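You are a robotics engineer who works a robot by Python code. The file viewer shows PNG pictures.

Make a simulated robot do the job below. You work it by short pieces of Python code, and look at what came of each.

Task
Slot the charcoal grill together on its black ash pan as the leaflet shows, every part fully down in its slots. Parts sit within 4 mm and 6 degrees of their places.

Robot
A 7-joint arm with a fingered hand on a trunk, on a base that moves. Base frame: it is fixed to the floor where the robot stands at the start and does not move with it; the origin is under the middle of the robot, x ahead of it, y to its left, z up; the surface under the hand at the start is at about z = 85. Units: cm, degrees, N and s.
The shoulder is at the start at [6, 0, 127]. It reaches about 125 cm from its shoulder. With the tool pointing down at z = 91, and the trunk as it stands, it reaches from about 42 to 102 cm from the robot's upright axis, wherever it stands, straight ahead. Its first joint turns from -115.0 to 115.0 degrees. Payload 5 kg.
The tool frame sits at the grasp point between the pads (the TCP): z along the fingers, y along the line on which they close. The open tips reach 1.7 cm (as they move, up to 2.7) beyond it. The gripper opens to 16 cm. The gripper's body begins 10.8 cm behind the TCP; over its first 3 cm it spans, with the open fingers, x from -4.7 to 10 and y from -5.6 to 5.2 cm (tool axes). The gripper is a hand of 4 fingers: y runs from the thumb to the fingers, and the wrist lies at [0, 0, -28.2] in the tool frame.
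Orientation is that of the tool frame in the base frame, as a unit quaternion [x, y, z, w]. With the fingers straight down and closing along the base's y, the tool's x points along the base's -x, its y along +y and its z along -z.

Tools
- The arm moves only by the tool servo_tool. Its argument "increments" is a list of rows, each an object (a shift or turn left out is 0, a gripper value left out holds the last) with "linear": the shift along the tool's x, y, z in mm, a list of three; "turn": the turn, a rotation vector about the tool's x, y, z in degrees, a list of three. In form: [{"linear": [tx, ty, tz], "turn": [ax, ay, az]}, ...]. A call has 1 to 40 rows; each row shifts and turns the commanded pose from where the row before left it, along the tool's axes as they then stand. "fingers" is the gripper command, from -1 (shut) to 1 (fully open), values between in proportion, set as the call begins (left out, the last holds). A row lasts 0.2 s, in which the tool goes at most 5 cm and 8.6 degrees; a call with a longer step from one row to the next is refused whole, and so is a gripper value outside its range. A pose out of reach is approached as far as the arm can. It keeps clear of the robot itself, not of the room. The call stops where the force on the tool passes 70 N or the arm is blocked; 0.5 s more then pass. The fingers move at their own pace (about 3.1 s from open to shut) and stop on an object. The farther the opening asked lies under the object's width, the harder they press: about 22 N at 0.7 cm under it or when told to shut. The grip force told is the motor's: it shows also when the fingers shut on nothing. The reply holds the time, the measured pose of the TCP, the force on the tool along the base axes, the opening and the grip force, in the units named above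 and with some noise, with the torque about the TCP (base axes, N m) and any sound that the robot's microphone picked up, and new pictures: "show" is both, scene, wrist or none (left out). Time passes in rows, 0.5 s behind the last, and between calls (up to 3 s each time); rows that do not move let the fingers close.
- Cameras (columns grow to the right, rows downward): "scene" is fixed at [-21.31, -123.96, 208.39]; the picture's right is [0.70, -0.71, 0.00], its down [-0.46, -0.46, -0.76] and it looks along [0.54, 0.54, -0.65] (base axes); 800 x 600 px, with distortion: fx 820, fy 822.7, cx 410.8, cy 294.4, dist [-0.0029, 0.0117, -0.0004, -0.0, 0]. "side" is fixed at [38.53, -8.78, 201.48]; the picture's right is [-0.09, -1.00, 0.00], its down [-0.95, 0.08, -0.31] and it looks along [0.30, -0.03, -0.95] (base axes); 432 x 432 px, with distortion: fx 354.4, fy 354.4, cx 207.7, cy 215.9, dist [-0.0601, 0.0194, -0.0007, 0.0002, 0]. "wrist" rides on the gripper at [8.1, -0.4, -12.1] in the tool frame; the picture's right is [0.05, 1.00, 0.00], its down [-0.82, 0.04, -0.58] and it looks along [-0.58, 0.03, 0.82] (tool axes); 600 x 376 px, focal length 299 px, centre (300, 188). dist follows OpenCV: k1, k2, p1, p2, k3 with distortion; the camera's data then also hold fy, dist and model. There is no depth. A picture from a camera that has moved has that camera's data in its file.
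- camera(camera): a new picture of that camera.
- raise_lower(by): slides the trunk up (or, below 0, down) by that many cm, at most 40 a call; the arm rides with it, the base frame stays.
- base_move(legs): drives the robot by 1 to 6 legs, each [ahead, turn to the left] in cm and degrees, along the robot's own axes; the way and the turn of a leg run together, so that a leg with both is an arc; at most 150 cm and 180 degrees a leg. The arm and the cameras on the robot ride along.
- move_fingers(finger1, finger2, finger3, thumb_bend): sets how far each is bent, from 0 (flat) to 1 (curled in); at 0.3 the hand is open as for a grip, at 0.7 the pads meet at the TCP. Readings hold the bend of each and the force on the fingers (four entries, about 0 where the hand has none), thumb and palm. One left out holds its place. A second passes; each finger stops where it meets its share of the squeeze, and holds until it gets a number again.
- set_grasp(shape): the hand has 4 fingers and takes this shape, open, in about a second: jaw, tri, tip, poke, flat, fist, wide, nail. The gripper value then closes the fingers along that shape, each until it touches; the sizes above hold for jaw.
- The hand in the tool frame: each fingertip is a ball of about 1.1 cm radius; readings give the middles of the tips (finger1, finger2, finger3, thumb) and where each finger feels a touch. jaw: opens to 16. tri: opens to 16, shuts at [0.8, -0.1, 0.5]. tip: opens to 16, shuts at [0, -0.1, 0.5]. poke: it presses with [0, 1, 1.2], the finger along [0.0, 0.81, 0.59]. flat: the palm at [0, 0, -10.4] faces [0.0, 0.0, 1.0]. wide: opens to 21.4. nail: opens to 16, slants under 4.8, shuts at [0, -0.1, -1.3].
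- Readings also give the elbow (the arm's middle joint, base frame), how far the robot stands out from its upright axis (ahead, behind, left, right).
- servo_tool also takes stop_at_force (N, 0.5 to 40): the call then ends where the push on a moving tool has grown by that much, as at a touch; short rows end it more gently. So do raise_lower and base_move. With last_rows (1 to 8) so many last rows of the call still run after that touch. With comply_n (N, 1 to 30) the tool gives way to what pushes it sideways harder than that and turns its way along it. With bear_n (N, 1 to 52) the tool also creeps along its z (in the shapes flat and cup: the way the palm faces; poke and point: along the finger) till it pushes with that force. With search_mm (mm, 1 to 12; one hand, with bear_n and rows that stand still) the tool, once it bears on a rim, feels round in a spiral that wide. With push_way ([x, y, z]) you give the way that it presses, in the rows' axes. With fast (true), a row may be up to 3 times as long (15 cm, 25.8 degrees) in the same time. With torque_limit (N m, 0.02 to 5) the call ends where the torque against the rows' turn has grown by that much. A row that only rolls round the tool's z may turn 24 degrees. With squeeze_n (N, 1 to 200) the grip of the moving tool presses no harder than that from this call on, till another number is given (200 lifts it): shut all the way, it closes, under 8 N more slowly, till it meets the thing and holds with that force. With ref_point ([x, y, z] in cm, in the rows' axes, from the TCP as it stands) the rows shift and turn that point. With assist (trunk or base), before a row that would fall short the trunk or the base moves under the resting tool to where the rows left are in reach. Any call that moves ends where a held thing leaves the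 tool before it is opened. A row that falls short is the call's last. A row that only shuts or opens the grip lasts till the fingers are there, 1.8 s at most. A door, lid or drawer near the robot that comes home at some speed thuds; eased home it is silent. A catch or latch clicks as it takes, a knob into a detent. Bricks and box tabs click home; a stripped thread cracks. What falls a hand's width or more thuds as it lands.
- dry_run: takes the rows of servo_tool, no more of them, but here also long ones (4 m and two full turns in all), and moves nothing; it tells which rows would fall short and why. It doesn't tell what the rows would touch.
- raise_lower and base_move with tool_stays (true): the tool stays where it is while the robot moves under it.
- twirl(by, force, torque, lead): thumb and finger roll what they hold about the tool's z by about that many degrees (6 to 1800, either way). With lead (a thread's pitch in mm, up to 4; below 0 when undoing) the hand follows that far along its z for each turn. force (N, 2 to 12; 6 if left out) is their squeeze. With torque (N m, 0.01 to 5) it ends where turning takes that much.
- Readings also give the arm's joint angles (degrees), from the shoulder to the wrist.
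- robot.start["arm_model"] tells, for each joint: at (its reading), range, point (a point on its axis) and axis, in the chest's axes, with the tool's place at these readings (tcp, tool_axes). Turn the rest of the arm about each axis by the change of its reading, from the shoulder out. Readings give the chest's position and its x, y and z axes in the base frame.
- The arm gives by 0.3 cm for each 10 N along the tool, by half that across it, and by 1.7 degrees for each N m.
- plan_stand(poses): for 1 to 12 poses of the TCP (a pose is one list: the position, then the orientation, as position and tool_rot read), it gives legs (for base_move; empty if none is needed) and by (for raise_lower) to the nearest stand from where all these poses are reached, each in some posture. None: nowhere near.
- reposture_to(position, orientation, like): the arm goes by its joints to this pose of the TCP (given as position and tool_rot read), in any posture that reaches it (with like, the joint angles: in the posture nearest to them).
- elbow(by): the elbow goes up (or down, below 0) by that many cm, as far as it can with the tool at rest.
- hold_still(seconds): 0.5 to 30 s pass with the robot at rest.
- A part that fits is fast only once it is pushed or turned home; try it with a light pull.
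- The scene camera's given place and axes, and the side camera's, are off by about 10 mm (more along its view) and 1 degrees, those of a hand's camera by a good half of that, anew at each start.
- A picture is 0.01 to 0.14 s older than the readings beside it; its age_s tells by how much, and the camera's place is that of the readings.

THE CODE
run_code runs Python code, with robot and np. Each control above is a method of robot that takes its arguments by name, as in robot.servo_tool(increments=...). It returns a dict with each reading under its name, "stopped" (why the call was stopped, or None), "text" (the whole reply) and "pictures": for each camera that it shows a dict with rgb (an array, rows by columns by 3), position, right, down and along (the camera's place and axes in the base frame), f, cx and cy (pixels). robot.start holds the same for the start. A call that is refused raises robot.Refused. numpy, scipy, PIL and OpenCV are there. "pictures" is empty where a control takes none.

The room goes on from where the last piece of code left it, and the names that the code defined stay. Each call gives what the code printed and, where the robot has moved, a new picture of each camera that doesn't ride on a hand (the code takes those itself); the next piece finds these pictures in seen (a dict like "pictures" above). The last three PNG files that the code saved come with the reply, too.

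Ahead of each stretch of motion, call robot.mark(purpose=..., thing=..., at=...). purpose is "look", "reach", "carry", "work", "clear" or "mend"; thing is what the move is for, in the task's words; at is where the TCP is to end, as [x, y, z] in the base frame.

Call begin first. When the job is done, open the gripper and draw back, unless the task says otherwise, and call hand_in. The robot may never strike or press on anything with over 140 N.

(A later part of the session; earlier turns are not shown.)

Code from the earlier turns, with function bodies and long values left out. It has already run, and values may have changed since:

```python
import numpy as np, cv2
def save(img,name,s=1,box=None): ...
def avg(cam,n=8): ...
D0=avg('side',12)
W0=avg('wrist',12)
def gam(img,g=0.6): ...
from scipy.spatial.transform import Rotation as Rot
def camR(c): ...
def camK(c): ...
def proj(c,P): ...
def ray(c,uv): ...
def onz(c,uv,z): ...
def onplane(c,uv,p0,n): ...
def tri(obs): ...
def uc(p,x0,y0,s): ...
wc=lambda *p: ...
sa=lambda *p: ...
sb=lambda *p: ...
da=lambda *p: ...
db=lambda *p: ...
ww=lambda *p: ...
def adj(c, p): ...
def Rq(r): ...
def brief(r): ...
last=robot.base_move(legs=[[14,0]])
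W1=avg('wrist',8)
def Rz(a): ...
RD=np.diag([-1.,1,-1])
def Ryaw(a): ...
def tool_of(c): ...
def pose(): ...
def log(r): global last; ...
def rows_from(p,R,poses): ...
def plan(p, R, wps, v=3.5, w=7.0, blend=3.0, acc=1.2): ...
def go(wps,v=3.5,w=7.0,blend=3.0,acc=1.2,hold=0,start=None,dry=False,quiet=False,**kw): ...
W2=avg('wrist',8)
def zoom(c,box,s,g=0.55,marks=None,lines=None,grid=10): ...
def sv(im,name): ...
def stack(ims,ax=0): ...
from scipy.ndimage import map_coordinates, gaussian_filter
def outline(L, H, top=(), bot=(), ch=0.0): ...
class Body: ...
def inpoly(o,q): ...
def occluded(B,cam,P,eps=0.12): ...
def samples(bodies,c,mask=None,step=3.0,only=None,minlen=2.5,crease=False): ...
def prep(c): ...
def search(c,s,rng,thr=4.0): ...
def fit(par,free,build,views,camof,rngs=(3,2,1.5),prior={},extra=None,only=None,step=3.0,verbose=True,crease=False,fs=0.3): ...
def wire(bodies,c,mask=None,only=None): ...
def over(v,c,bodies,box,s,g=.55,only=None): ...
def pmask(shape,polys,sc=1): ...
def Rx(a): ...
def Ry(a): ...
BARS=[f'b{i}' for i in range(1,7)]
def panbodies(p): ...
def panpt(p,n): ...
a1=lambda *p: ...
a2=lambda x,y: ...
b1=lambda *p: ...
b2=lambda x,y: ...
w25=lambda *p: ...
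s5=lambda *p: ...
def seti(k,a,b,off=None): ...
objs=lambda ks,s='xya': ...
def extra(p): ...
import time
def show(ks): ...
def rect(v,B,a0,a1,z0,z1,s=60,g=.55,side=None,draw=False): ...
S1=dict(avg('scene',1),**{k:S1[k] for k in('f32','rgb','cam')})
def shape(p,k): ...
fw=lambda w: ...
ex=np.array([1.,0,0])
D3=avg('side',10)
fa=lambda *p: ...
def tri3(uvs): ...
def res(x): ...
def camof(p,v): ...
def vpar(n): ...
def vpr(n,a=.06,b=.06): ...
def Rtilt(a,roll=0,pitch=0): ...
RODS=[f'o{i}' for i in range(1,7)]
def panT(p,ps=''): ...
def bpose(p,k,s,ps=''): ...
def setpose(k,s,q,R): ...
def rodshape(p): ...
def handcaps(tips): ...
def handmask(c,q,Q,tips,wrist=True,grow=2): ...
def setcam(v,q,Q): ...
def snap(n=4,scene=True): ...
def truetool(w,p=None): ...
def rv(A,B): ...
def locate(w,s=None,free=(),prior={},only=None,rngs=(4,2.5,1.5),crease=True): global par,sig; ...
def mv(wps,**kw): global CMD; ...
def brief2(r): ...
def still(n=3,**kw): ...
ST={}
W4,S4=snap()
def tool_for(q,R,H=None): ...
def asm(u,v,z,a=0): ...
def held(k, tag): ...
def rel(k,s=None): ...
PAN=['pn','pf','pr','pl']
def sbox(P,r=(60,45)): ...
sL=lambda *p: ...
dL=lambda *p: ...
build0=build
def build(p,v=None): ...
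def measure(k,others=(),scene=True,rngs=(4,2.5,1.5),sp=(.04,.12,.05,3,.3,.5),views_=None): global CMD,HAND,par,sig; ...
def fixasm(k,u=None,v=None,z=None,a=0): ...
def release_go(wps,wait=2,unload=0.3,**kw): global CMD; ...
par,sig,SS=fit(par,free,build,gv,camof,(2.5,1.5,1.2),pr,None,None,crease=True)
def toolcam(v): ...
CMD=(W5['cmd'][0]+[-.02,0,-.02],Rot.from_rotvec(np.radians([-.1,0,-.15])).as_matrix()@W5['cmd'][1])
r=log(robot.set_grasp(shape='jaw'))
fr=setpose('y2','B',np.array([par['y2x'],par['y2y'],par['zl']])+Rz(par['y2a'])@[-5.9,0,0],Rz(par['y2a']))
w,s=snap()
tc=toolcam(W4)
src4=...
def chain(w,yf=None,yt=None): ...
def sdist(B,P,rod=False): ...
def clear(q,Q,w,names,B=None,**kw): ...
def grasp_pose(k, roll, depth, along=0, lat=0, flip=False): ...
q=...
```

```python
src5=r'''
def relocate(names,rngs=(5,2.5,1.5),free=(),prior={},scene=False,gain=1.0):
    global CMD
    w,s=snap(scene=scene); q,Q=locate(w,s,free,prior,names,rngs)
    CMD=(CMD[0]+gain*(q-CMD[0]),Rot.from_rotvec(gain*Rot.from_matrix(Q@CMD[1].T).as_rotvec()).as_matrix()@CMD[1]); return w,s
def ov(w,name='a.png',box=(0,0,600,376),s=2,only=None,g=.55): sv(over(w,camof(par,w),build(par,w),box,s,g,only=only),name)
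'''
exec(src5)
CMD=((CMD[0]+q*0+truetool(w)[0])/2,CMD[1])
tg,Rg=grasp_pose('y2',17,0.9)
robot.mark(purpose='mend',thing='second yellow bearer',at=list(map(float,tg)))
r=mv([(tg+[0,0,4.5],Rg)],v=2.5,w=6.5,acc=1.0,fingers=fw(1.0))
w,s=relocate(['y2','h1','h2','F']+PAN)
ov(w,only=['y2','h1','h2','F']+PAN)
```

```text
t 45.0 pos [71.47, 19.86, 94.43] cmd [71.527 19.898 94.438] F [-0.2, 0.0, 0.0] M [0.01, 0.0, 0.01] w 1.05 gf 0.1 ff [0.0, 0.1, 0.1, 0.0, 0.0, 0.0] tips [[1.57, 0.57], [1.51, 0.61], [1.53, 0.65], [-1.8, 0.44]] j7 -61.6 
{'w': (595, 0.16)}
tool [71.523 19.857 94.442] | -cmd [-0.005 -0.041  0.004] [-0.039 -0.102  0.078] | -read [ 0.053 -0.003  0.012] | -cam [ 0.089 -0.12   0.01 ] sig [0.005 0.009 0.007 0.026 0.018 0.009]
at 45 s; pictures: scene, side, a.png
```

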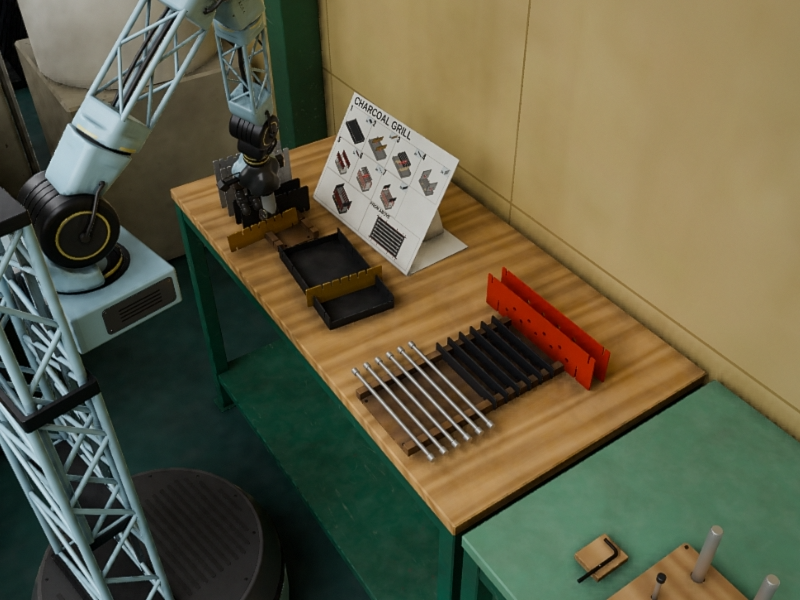

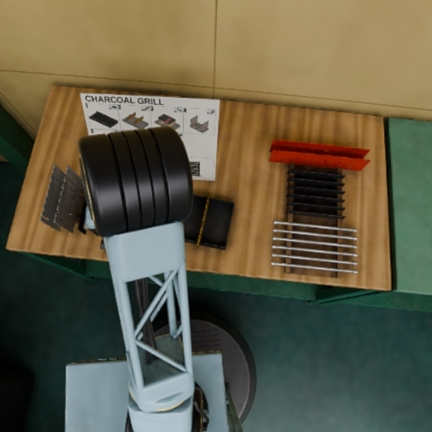

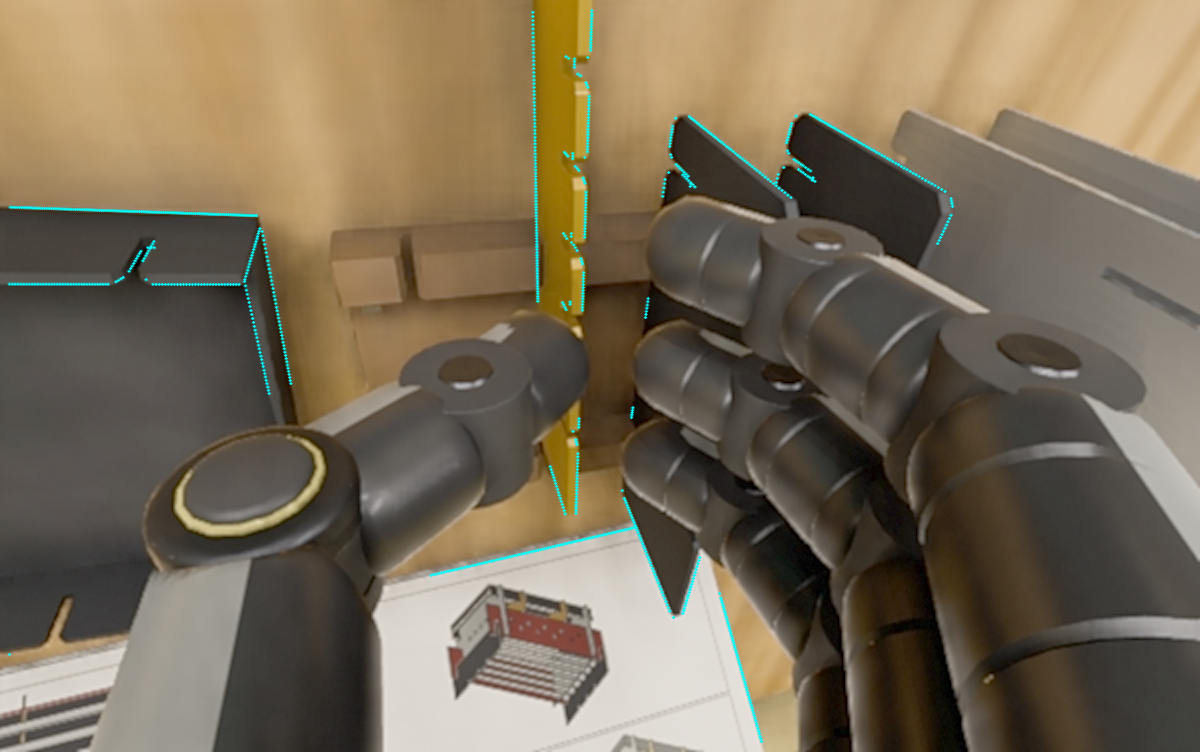

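```python
r=mv([(tg,Rg)],v=1.0,acc=.6,stop_at_force=4)
if not r['stopped']:
    r=still(2,fingers=-1)
    q0,R0_=bpose(par,'y2','B'); H0=(CMD[1].T@(q0-CMD[0]),CMD[1].T@R0_)
    robot.mark(purpose='carry',thing='second yellow bearer',at=list(map(float,asm(0,6,5.0)[0])))
    r=mv([(CMD[0]+[0,0,3.0],CMD[1])],v=1.0,acc=.5)
    def rolled(H,natural=6.6,gp=np.array([0,-0.05,.5])):
        # the plate turns about the pinch to the natural angle in the hand
        n=H[1][:,1]*np.sign(H[1][1,1]); cur=np.degrees(np.arctan2(n[2],n[1])); D=Rx(natural-cur)
        return gp+D@(H[0]-gp),D@H[1]
    HAND=rolled(H0)
    w,s=measure('y2',['h1','h2'],sp=(.08,.2,.1,4,.5,.8),rngs=(7,4,2.5,1.5))
    n=HAND[1][:,1]; print('roll in hand',np.degrees(np.arctan2(n[2],n[1])))
    ov(w,only=['y2','h1','h2','F']+PAN)
```

```text
t 47.4 pos [71.49, 19.92, 90.0] cmd [71.527 19.898 89.938] F [-0.1, 0.2, 0.2] M [0.03, 0.03, 0.05] w 1.04 gf 0.0 ff [0.0, 0.0, 0.0, 0.0, 0.1, 0.0] tips [[1.5, 0.55], [1.51, 0.61], [1.53, 0.65], [-1.8, 0.44]] j7 -61.8 
t 49.0 pos [71.44, 19.95, 89.86] cmd [71.527 19.898 89.938] F [-0.04, -0.56, -0.09] M [-0.04, 0.01, -0.01] w 0.12 gf 21.8 ff [5.9, 5.4, 5.8, 0.1, 18.2, 0.0] tips [[0.87, 0.61], [0.87, 0.62], [0.94, 0.58], [-1.19, 0.29]] j7 -61.8 
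    touch: [[2.97, 0.04, 0.42], [0.03, 0.15, 0.3], [-3.03, 0.05, 0.39], [-0.04, -0.31, 0.64]]
t 51.0 pos [71.53, 19.94, 92.9] cmd [71.527 19.898 92.938] F [0.6, 0.9, -2.6] M [0.01, 0.0, 0.01] w 0.11 gf 22.1 ff [5.8, 5.5, 5.8, 0.0, 17.2, 0.0] tips [[0.87, 0.61], [0.86, 0.5], [0.94, 0.58], [-1.19, 0.29]] j7 -61.2 
    touch: [[2.98, 0.17, 0.34], [-0.04, 0.08, 0.44], [-2.99, 0.13, 0.45], [-0.03, -0.19, 0.48]]
{'w': (570, 0.14), 's': (545, 0.1)}
tool [71.543 19.937 92.92 ] | -cmd [ 0.015  0.039 -0.018] [0.173 0.305 0.07 ] | -read [ 0.013 -0.003  0.02 ] | -cam [ 0.114 -0.185 -0.005]
y2 in pan frame [-8.303 24.018  3.549] [ 5.879 -3.55   6.043] (yaw,pitch,lean) sig [0.018 0.007 0.023 0.049 0.064 0.128] | moved in hand [-0.006 -0.327 -0.081] [-4.489  0.362 -0.316]
roll in hand 11.09041350994538
at 51 s; pictures: scene, side, a.png
```

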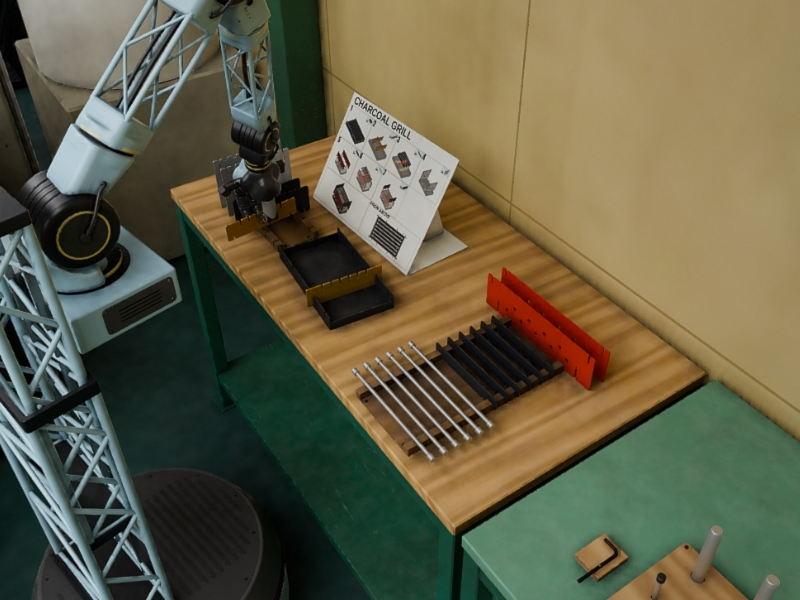

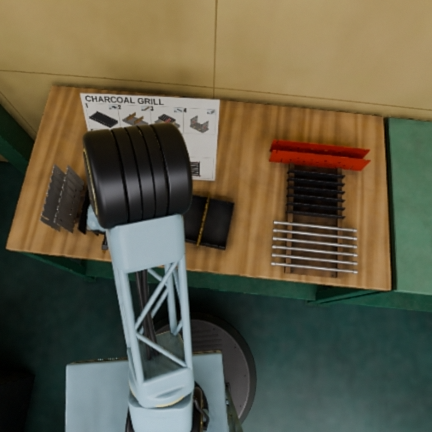

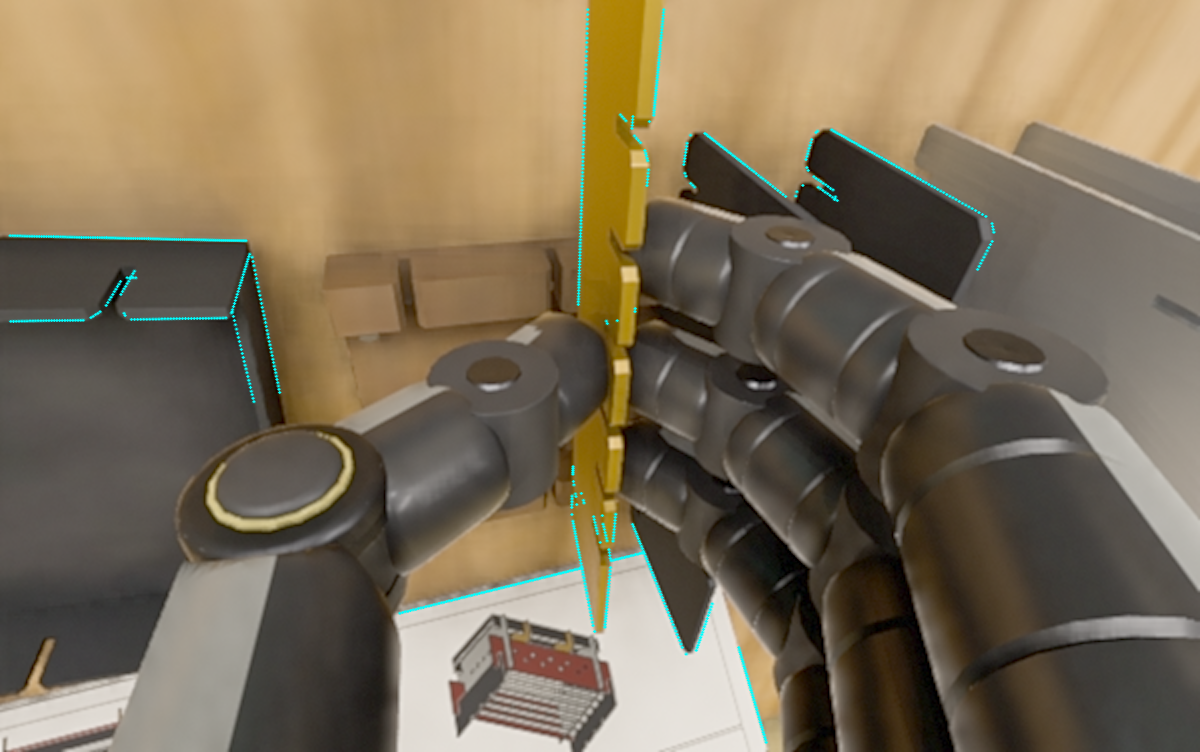

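```python
hov=tool_for(*asm(0,6,par['Hp']+0.8))
r=mv([(CMD[0]+[0,-1.0,2.0],CMD[1]),(hov[0]+[0,0,0.8],hov[1]),hov],v=3.0,blend=1.5,acc=.8)
w,s=measure('y2',['y1'],sp=(.06,.15,.06,3,.4,.5))
ov(w,only=['y2','y1','F']+PAN); ov(s,'b.png',sbox(asm(0,3,5)[0],(65,50)),8)
```

```text
t 53.4 pos [74.28, 0.83, 93.89] cmd [74.688  0.701 93.789] F [-0.3, -0.2, -2.4] M [-0.04, 0.01, -0.01] w 0.11 gf 21.6 ff [5.8, 5.4, 5.8, 0.0, 17.2, 0.0] tips [[0.87, 0.61], [0.86, 0.5], [0.94, 0.58], [-1.19, 0.29]] j7 -70.4 
    touch: [[3.02, 0.16, 0.44], [0.04, 0.11, 0.44], [-3.05, 0.14, 0.43], [-0.03, -0.22, 0.44]]
{'w': (466, 0.23), 's': (474, 0.13)}
tool [74.412  0.776 93.897] | -cmd [-0.276  0.075  0.108] [-0.004 -0.098 -0.083] | -read [ 0.132 -0.054  0.007] | -cam [-0.006 -0.159  0.172]
y2 in pan frame [-0.33   6.014  4.578] [-0.024  0.015  0.627] (yaw,pitch,lean) sig [0.018 0.008 0.022 0.044 0.072 0.135] | moved in hand [-0.051  0.02   0.093] [0.603 0.11  0.058]
at 53 s; pictures: scene, side, a.png, b.png
```

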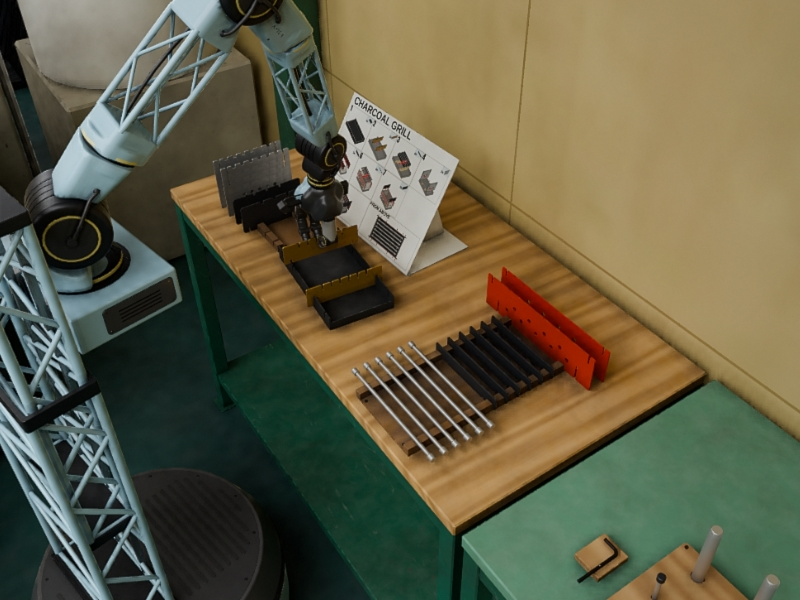

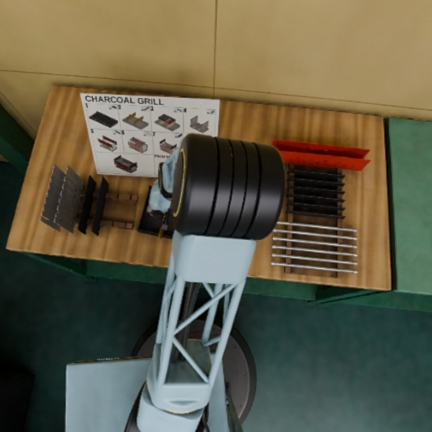

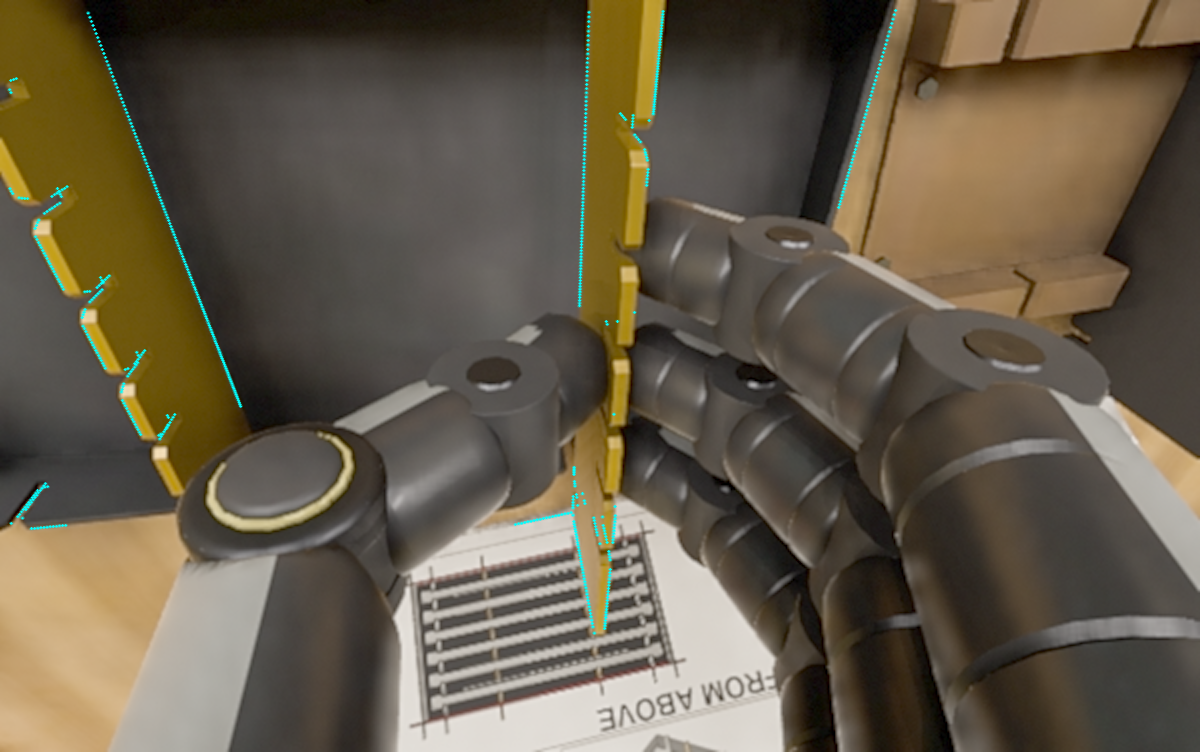

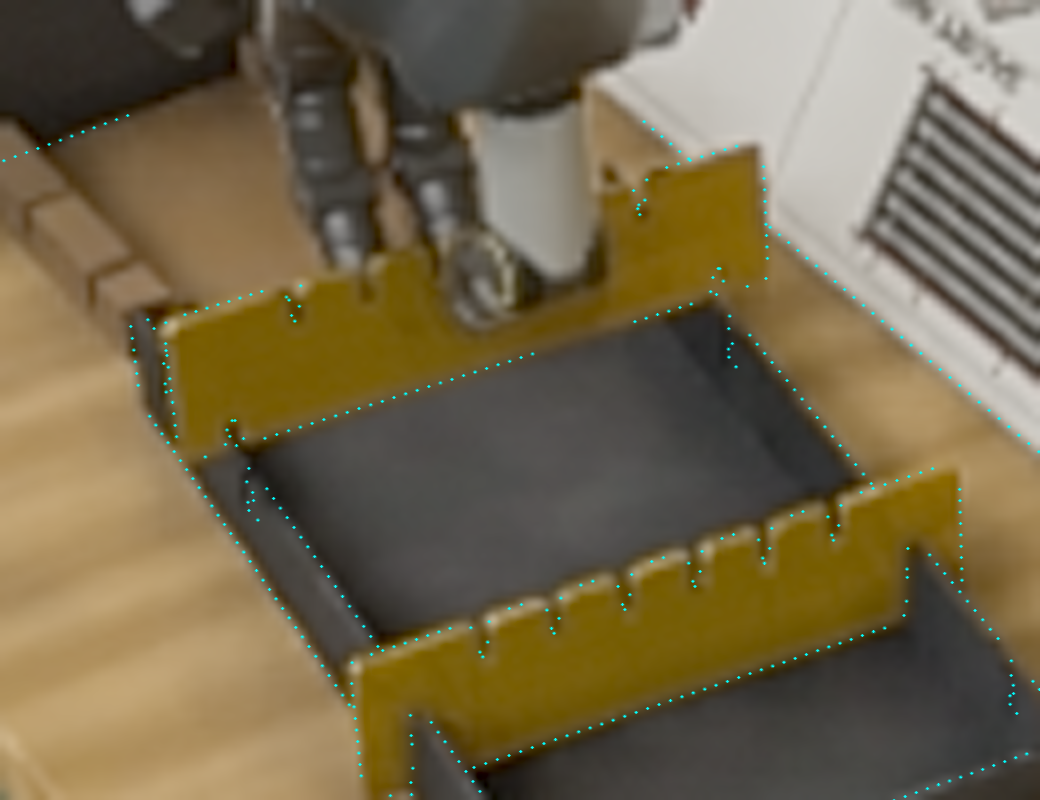

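```python
r=log(robot.hold_still(seconds=0.5)); brief2(r)
w,s=measure('y2',['y1'],sp=(.04,.1,.04,2,.3,.4))
a_=tool_for(*asm(-0.04,6,par['Hp']+0.3)); b_=tool_for(*asm(-0.04,6,0.15))
r=mv([a_,b_],v=0.45,w=1.5,blend=0.3,acc=.3,stop_at_force=8)
w,s=measure('y2',['y1'],sp=(.08,.15,.08,3,.5,.8))
```

```text
t 53.9 pos [74.28, 0.82, 93.92] cmd [74.412  0.776 93.897] F [-0.13, 0.23, -2.36] M [0.0, 0.02, -0.03] w 0.11 gf 22.0 ff [5.9, 5.4, 6.0, 0.1, 17.1, 0.0] tips [[0.87, 0.61], [0.86, 0.5], [0.94, 0.58], [-1.19, 0.29]] j7 -70.3 
    touch: [[2.99, 0.08, 0.36], [-0.01, 0.12, 0.44], [-3.05, 0.09, 0.4], [0.0, -0.18, 0.48]]
{'w': (466, 0.21), 's': (474, 0.13)}
tool [74.406  0.753 93.929] | -cmd [-0.006 -0.023  0.032] [-0.068 -0.063 -0.064] | -read [ 0.126 -0.067  0.009] | -cam [ 0.001 -0.167  0.18 ]
y2 in pan frame [-0.331  5.985  4.622] [-0.067 -0.002  0.596] (yaw,pitch,lean) sig [0.016 0.008 0.02  0.042 0.071 0.124] | moved in hand [-0.008 -0.001  0.011] [0.016 0.063 0.02 ]
t 56.9 pos [74.66, 0.66, 89.86] cmd [74.702  0.742 89.85 ] F [-1.5, -0.1, -1.7] M [-0.03, 0.02, -0.01] w 0.06 gf 21.8 ff [5.9, 6.5, 6.2, 0.0, 19.0, 0.0] tips [[0.87, 0.61], [0.86, 0.5], [0.94, 0.58], [-1.11, 0.33]] j7 -69.2 STOP stopped in row 11: the force on the tool changed by as much as was asked; the commanded pose now lies on the row's line, as far along as the tool got
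    touch: [[3.08, 0.15, 0.43], [0.01, 0.03, 0.34], [-3.07, 0.16, 0.41], [0.01, -0.26, 0.45]]
{'w': (436, 0.18), 's': (482, 0.14)}
tool [74.789  0.613 89.882] | -cmd [ 0.086 -0.129  0.033] [ 0.067  0.255 -0.028] | -read [ 0.129 -0.047  0.022] | -cam [ 0.044 -0.211  0.043]
y2 in pan frame [0.007 5.944 0.628] [-0.062  0.582  0.314] (yaw,pitch,lean) sig [0.019 0.007 0.024 0.06  0.076 0.142] | moved in hand [-0.066  0.035  0.053] [0.41  0.538 0.161]
at 57 s; pictures: scene, side
```

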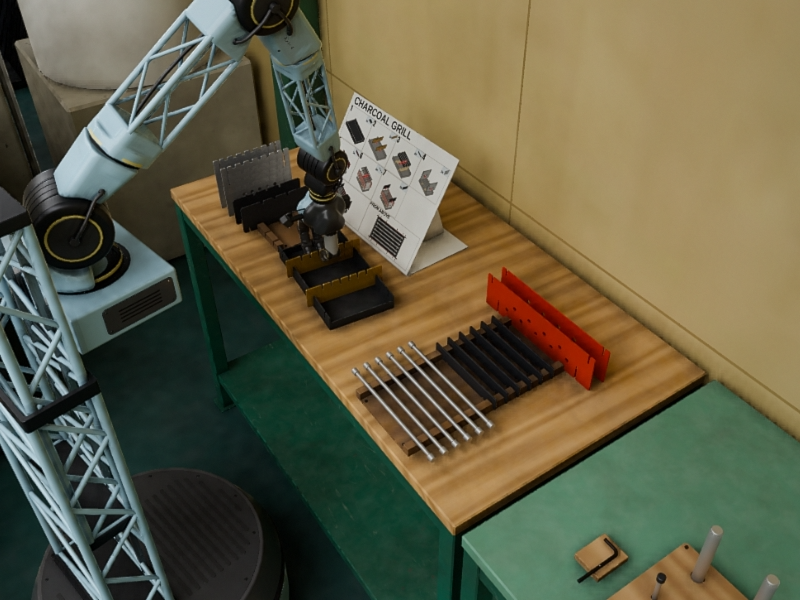

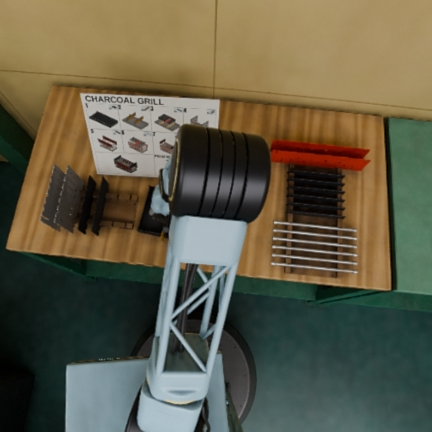

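```python
fixasm('y2',0,6,0.6)
aR=79.2
for k in BARS+RODS: par[k+'a']=aR
g=np.array([par['b1x'],par['b1y'],par['zr']+par['Hb']])
look=g+Rz(aR)@[6.0,-1.0,9.0]; Rl=Ryaw(aR-180)@Rx(-6)
wps=[(CMD[0]+[0,0,5.5],CMD[1]),(look,Rl)]
print(release_go(wps,dry=True,unload=0.05)['text'])
robot.mark(purpose='clear',thing='second yellow bearer',at=list(map(float,wps[0][0])))
robot.mark(purpose='reach',thing='first black bar',at=list(map(float,g)))
r=release_go(wps,fingers=fw(4.0),unload=0.05,v=4,w=8)
W6,S6=snap(8); D6=avg('side',8); D6['cam']='D'; D6['st']=dict(ST); D6['state']='D6'
q,Q=locate(W6,None,only=['r1','r2'],rngs=(5,3,1.5))
ov(W6,s=2.4)
ov(S1,'b.png',(340,255,620,475),4.2)
```

```text
every row is in reach
fingertips at the last pose, as now bent (base frame): [[74.2, -40.0, 96.7], [73.7, -43.0, 96.8], [73.1, -45.9, 96.7], [71.7, -42.6, 96.8]]
t 62.0 pos [72.74, -42.83, 97.08] cmd [ 72.615 -42.808  97.235] F [0.6, -0.5, -0.4] M [0.01, -0.04, -0.01] w 4.04 gf 0.0 ff [0.0, 0.1, 0.0, 0.1, 0.0, 0.0] tips [[3.01, 0.56], [2.94, 0.58], [3.02, 0.58], [-3.19, 0.37]] j7 -38.1 
{'w': (78, 0.19)}
tool [ 72.752 -42.694  97.159] | -cmd [ 0.136  0.114 -0.076] [ 0.051 -0.137  0.145] | -read [0.012 0.136 0.079] | -cam [ 0.108 -0.012 -0.021] sig [0.06  0.048 0.038 0.092 0.092 0.097]
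at 62 s; pictures: scene, side, a.png, b.png
```

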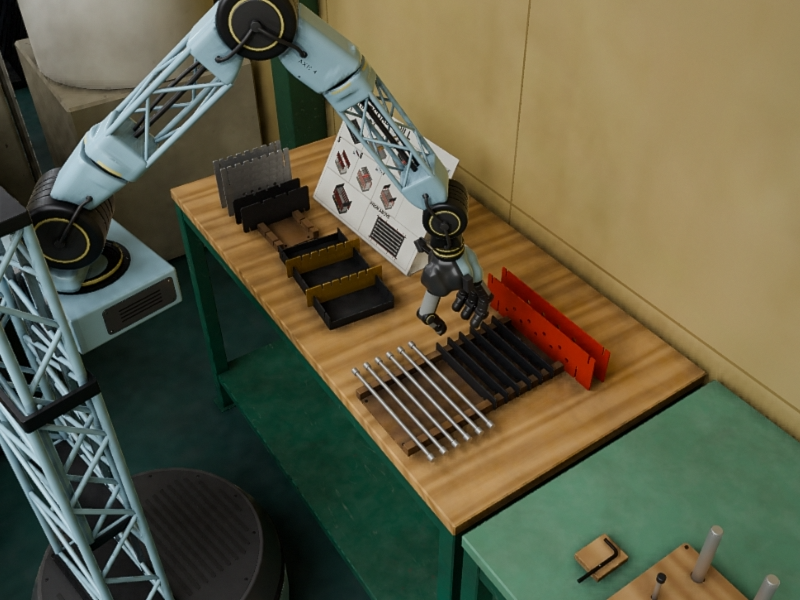

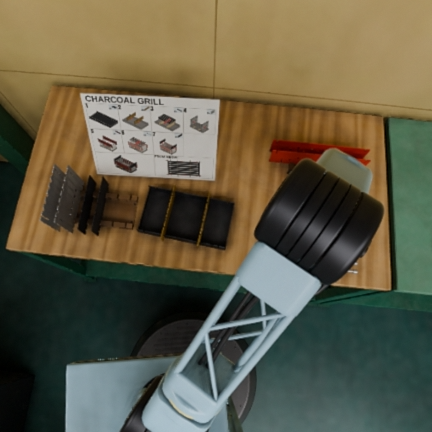

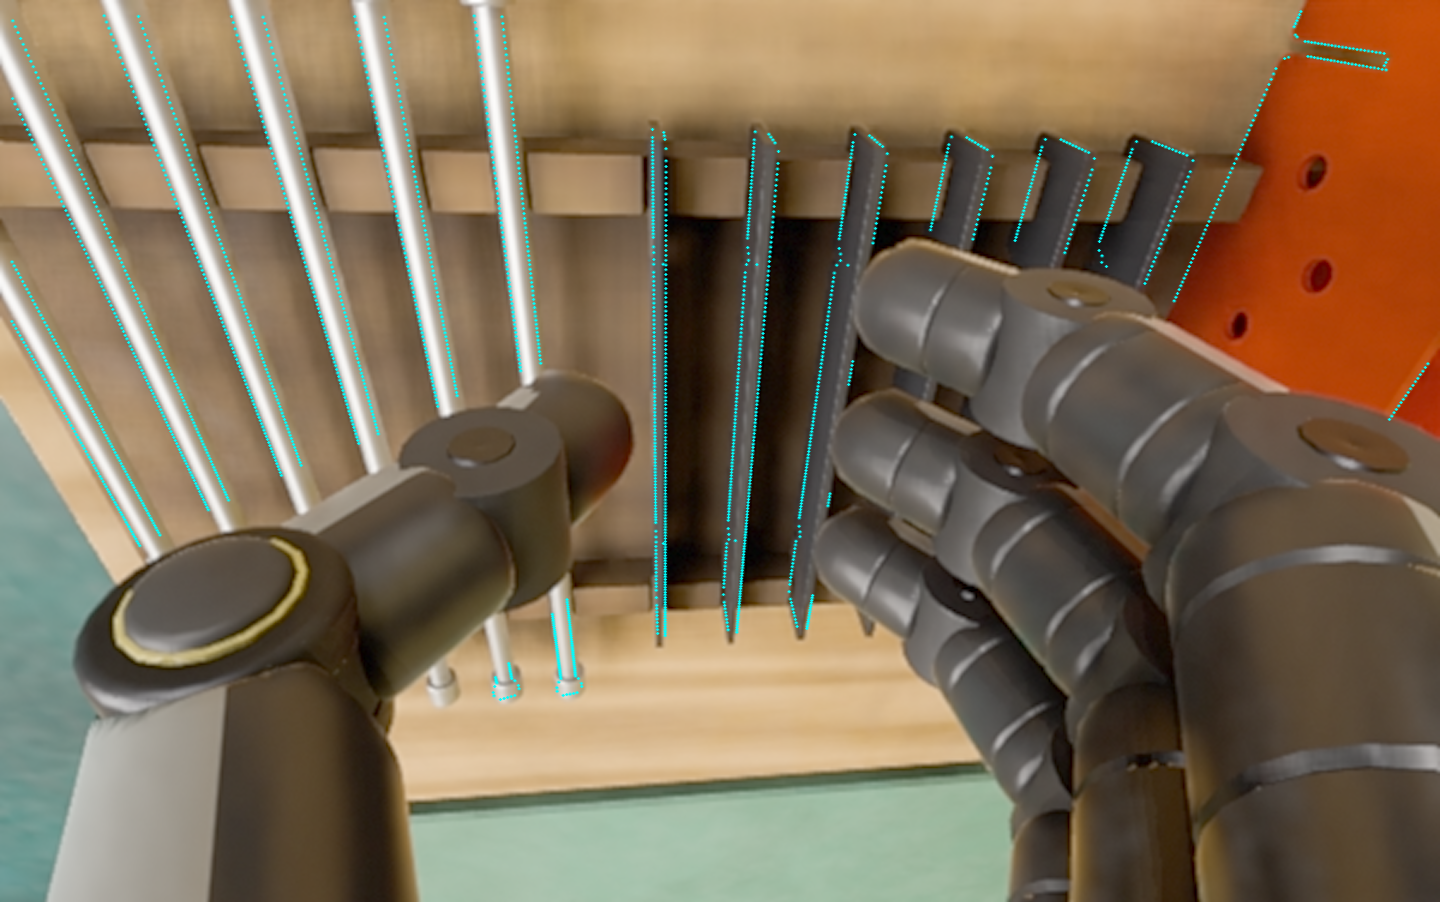

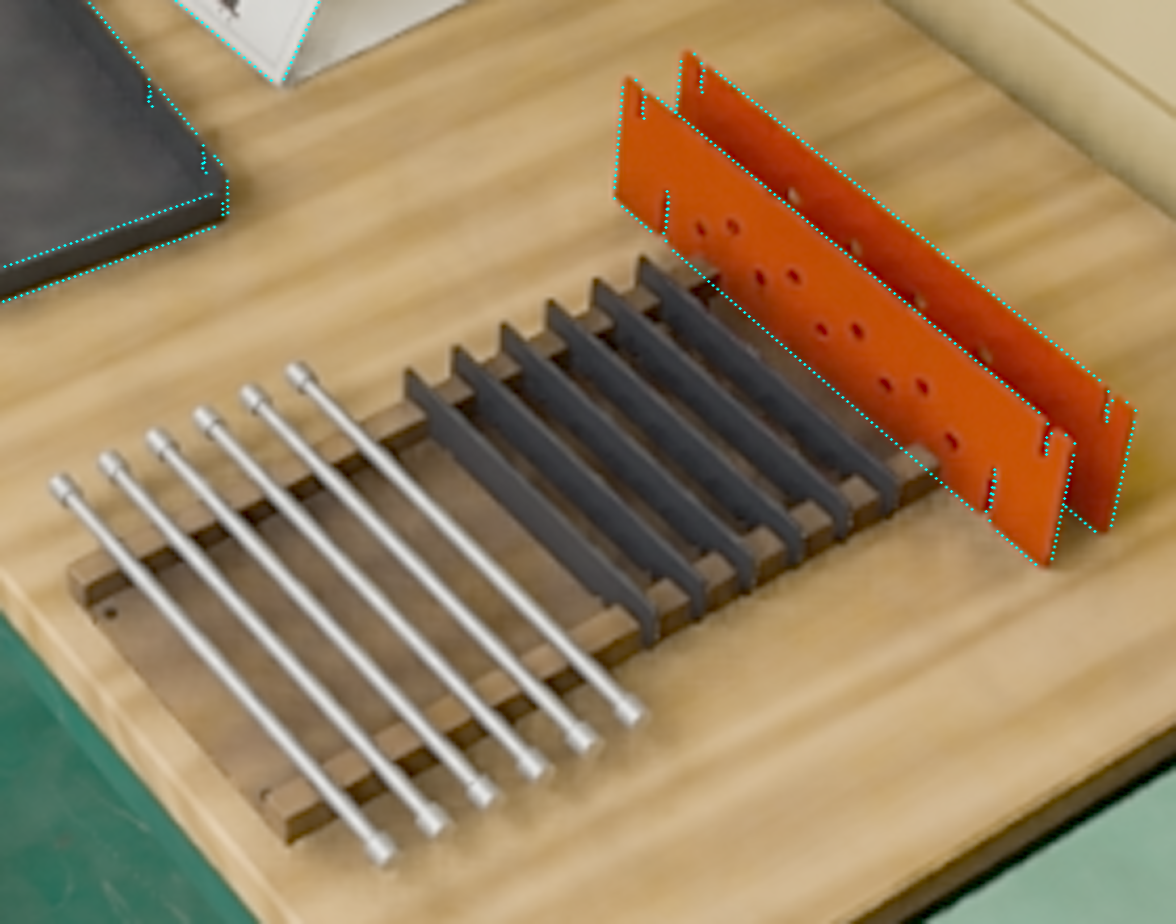

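```python
src6=r'''
def build(p,v=None):
    B=build0(p,v); B['F']=Body(outline(p['FL'],p['FH']),0.05,[p['Fx'],p['Fy'],p['Fz']],Rz(p['Fa'])@Rx(p['Fl']))
    R=Rz(p['Ka']); c=np.array([p['Kx'],p['Ky'],p['zt']])
    for n,s in(('K1',1),('K2',-1)): B[n]=Body(outline(p['KL'],p['KH']),p['KT'],c+R@[0,s*p['KV'],0],R,fit=False)
    return B
'''
exec(src6)
par.update(Ka=-10.8,Kx=72.0,Ky=-48.8,KL=46,KH=1.75,KT=1.6,KV=8.3)
for i,k in enumerate(RODS): par[k+'x']-=0.1+0.04*(5-i)
par.update(Lb=19.9,Lo=28.2)
RK=['r1','r2']+BARS+RODS
gv={}
for n,v in(('W0',W0),('W1',W1),('W2',W2),('S1',S1),('D0',D0),('D3',D3),('W6',W6)):
    v.pop('keep',None); v['only']=RK; gv[n]=v
def exr(p):
    R=Rz(p['Ka'])[:2,:2]; X={k:R.T@np.array([p[k+'x']-p['Kx'],p[k+'y']-p['Ky']]) for k in RK}; r=[]
    for k in RK: r+=[X[k][1]/.03,(p[k+'a']-p['Ka']-90)/.08]
    for g in(BARS,RODS):
        u=np.array([X[k][0] for k in g]); r+=list(np.diff(u,2)/.03)
    return r
free=objs(RK)+['Ka','Ky','Lb','Hb','Lo','do','dh','lh','zo','zr','Hr','Lr','s3','drb','drt']+vpar(W6['id'])
pr={k:(None,.3) for k in free}; pr.update(vpr(W6['id'],.09,.12))
t0=time.time(); par,sig,SS=fit(par,free,build,gv,camof,(3,2,1.3),pr,exr,None,crease=False); print(time.time()-t0)
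show(free[3*len(RK):])
for k in RK: print(k,Rz(-par['Ka'])[:2,:2]@[par[k+'x']-par['Kx'],par[k+'y']-par['Ky']],round(par[k+'a'],2),end='; ')
q,Q=truetool(W6); print(q-W6['cmd'][0],rv(Q,W6['cmd'][1]),q-W6['read'][0])
ov(W6,box=(150,0,520,300),s=3.8)
ov(S1,'b.png',(340,290,580,475),5)
```

```text
{'W0': (728, 0.19), 'W1': (386, 0.11), 'W2': (37, 0.46), 'S1': (858, 0.1), 'D0': (604, 0.32), 'D3': (607, 0.31), 'W6': (809, 0.09)}
18.86120629310608
Ka -10.79±0.02; Ky -48.77±0.01; Lb 19.79±0.02; Hb 2.93±0.01; Lo 27.77±0.03; do 0.51±0.00; dh 0.51±0.01; lh 1.00±0.30; zo 87.58±0.01; zr 85.77±0.01; Hr 8.53±0.01; Lr 33.23±0.02; s3 15.08±0.03; drb 3.54±0.03; drt 2.00±0.30; W25_0 -0.01±0.01; W25_1 0.11±0.02; W25_2 0.08±0.01; W25_3 0.06±0.05; W25_4 -0.05±0.02; W25_5 -0.01±0.02
r1 [17.205 -0.006] 79.24; r2 [21.11  -0.002] 79.17; b1 [-1.724  0.011] 79.18; b2 [1.269 0.007] 79.22; b3 [ 4.255 -0.003] 79.2; b4 [ 7.246 -0.024] 79.24; b5 [10.221  0.002] 79.21; b6 [13.193  0.025] 79.2; o1 [-19.916  -0.005] 79.19; o2 [-17.113  -0.009] 79.21; o3 [-14.321  -0.002] 79.22; o4 [-11.533  -0.002] 79.22; o5 [-8.743  0.005] 79.21; o6 [-5.955  0.003] 79.22; [0.053 0.153 0.   ] [ 0.076 -0.108  0.058] [-0.071  0.175  0.156]
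at 62 s; pictures: a.png, b.png
```

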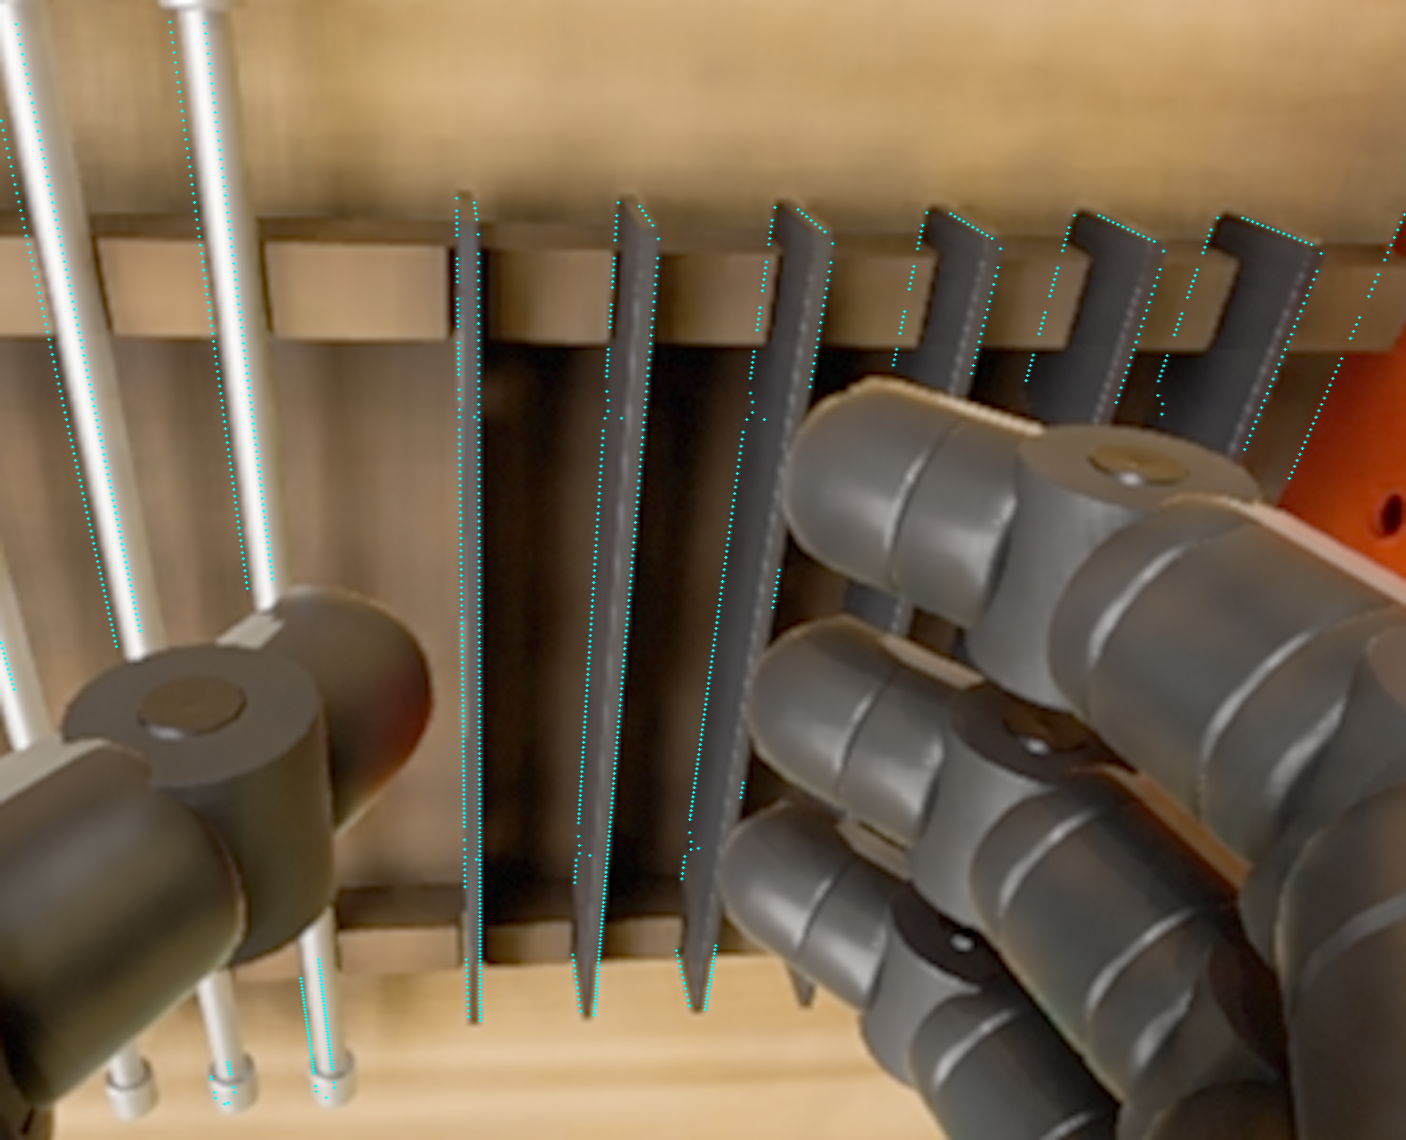

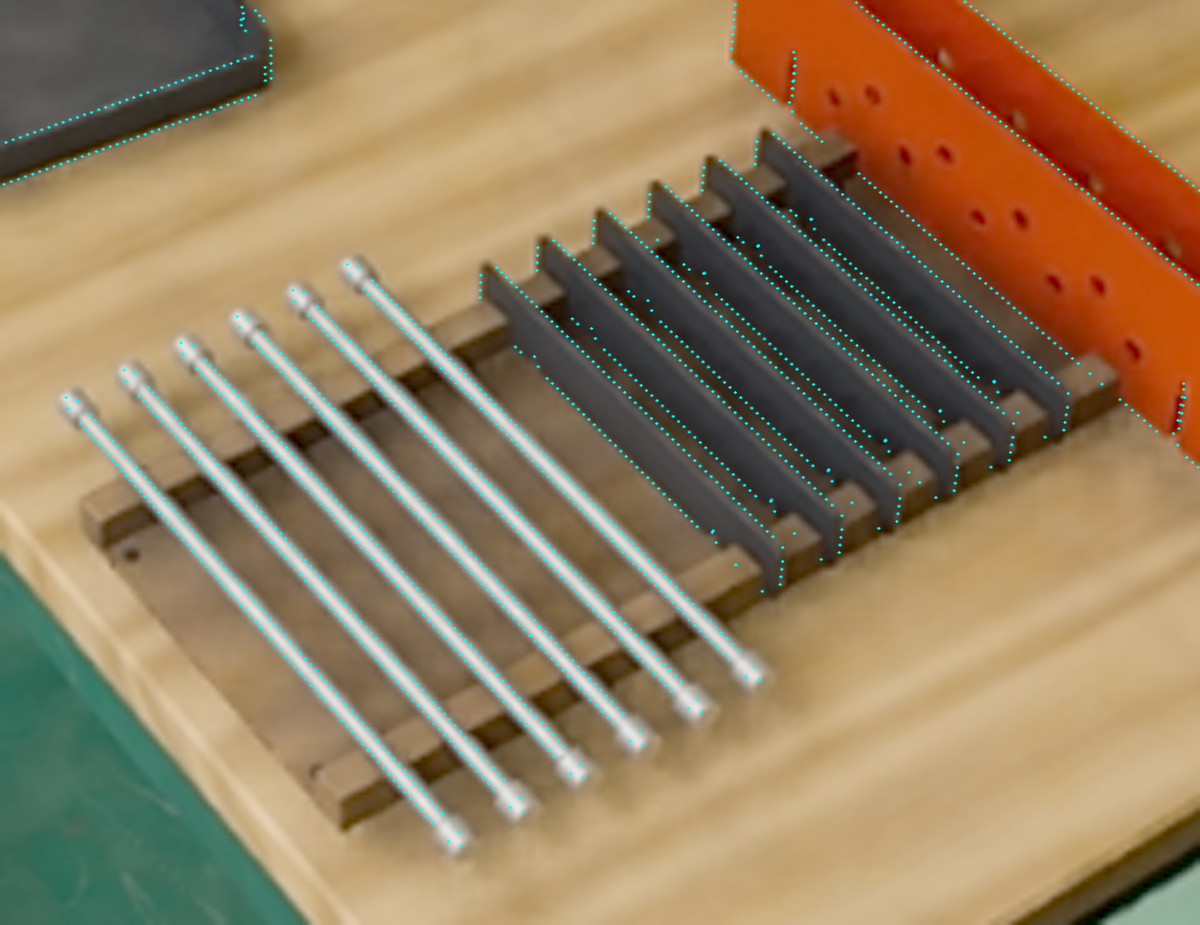

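```python
src7=r'''
search0=search
def search(c,s,rng,thr=4.0):
    if s['name'][0]=='o' and c.get('chroma',True):
        if 'prec' not in c:
            f=c['f32']; g=gaussian_filter(400*(f[...,0]-f[...,2])/(f[...,0]+f[...,2]+30),0.5); c['prec']=dict(pre=[g])
        return search0(c['prec'],s,rng,thr)
    return search0(c,s,rng,thr)
'''
exec(src7)
par.update(do=0.8,dh=1.2,zo=87.35,Lo=28.0)
for k in RODS: par[k+'x']+=0.05
gv2={n:gv[n] for n in('W0','W6','S1')}
free=objs(RK)+['Lb','Hb','Lo','zo','do']+vpar(W6['id'])
def exr2(p):
    R=Rz(p['Ka'])[:2,:2]; r=list(exr(p))
    for g,d in((BARS,3.0),(RODS,2.8)):
        u=np.array([(R.T@[p[k+'x'],p[k+'y']])[0] for k in g]); r.append((u[-1]-u[0]-5*d)/.01)
    return r
par,sig,SS=fit(par,free,build,dict(gv2,W1=W1),camof,(3,2,1.3),{**{k:(None,.3) for k in free},**vpr(W6['id'],.09,.12)},exr2,None)
show(free[3*len(RK):])
for k in RK: print(k,Rz(-par['Ka'])[:2,:2]@[par[k+'x']-par['Kx'],par[k+'y']-par['Ky']],end='; ')
print()
B=build(par)
sv(stack([over(W6,camof(par,W6),build(par,W6),(0,0,300,130),4.5),over(W0,camof(par,W0),build(par,W0),(0,0,200,130),5)]),'a.png')
for roll in(12,15,18,21):
    for d in(.3,.5):
        q,Q=grasp_pose('b1',roll,d,lat=-.12,flip=True); print(roll,d,clear(q,Q,.8,['b1','b2','o6']))
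```

```text
{'W0': (738, 0.22), 'W6': (934, 0.17), 'S1': (852, 0.15), 'W1': (388, 0.16)}
Lb 19.79±0.02; Hb 2.89±0.01; Lo 27.62±0.03; zo 87.25±0.01; do 0.86±0.00; W25_0 0.05±0.01; W25_1 0.10±0.02; W25_2 0.08±0.01; W25_3 0.07±0.04; W25_4 0.05±0.03; W25_5 -0.01±0.02
r1 [17.204 -0.004]; r2 [21.126 -0.007]; b1 [-1.705  0.006]; b2 [1.296 0.013]; b3 [ 4.28  -0.016]; b4 [ 7.265 -0.024]; b5 [10.249 -0.001]; b6 [13.262  0.014]; o1 [-19.696   0.004]; o2 [-16.908   0.001]; o3 [-14.117   0.004]; o4 [-11.313   0.009]; o5 [-8.517  0.015]; o6 [-5.72   0.023]; 
12 0.3 {'b1': (0.12, 'f3@0.0'), 'b2': (-0.05, 'f2@0.4'), 'o6': (0.4, 'th@0.4')}
12 0.5 {'b1': (0.12, 'f3@0.0'), 'b2': (-0.17, 'f1@0.5'), 'o6': (0.27, 'th@0.5')}
15 0.3 {'b1': (0.1, 'f1@0.0'), 'b2': (0.02, 'f1@0.4'), 'o6': (0.25, 'th@0.5')}
15 0.5 {'b1': (0.1, 'f1@0.0'), 'b2': (-0.09, 'f1@0.5'), 'o6': (0.12, 'th@0.6')}
18 0.3 {'b1': (0.08, 'f1@0.0'), 'b2': (0.09, 'f1@0.4'), 'o6': (0.09, 'th@0.6')}
18 0.5 {'b1': (0.08, 'f1@0.0'), 'b2': (-0.01, 'f1@0.5'), 'o6': (-0.05, 'th@0.7')}
21 0.3 {'b1': (0.06, 'f3@0.0'), 'b2': (0.17, 'f1@0.4'), 'o6': (-0.08, 'th@0.7')}
21 0.5 {'b1': (0.06, 'f3@0.0'), 'b2': (0.08, 'f2@0.4'), 'o6': (-0.23, 'th@0.7')}
at 62 s; pictures: a.png
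```

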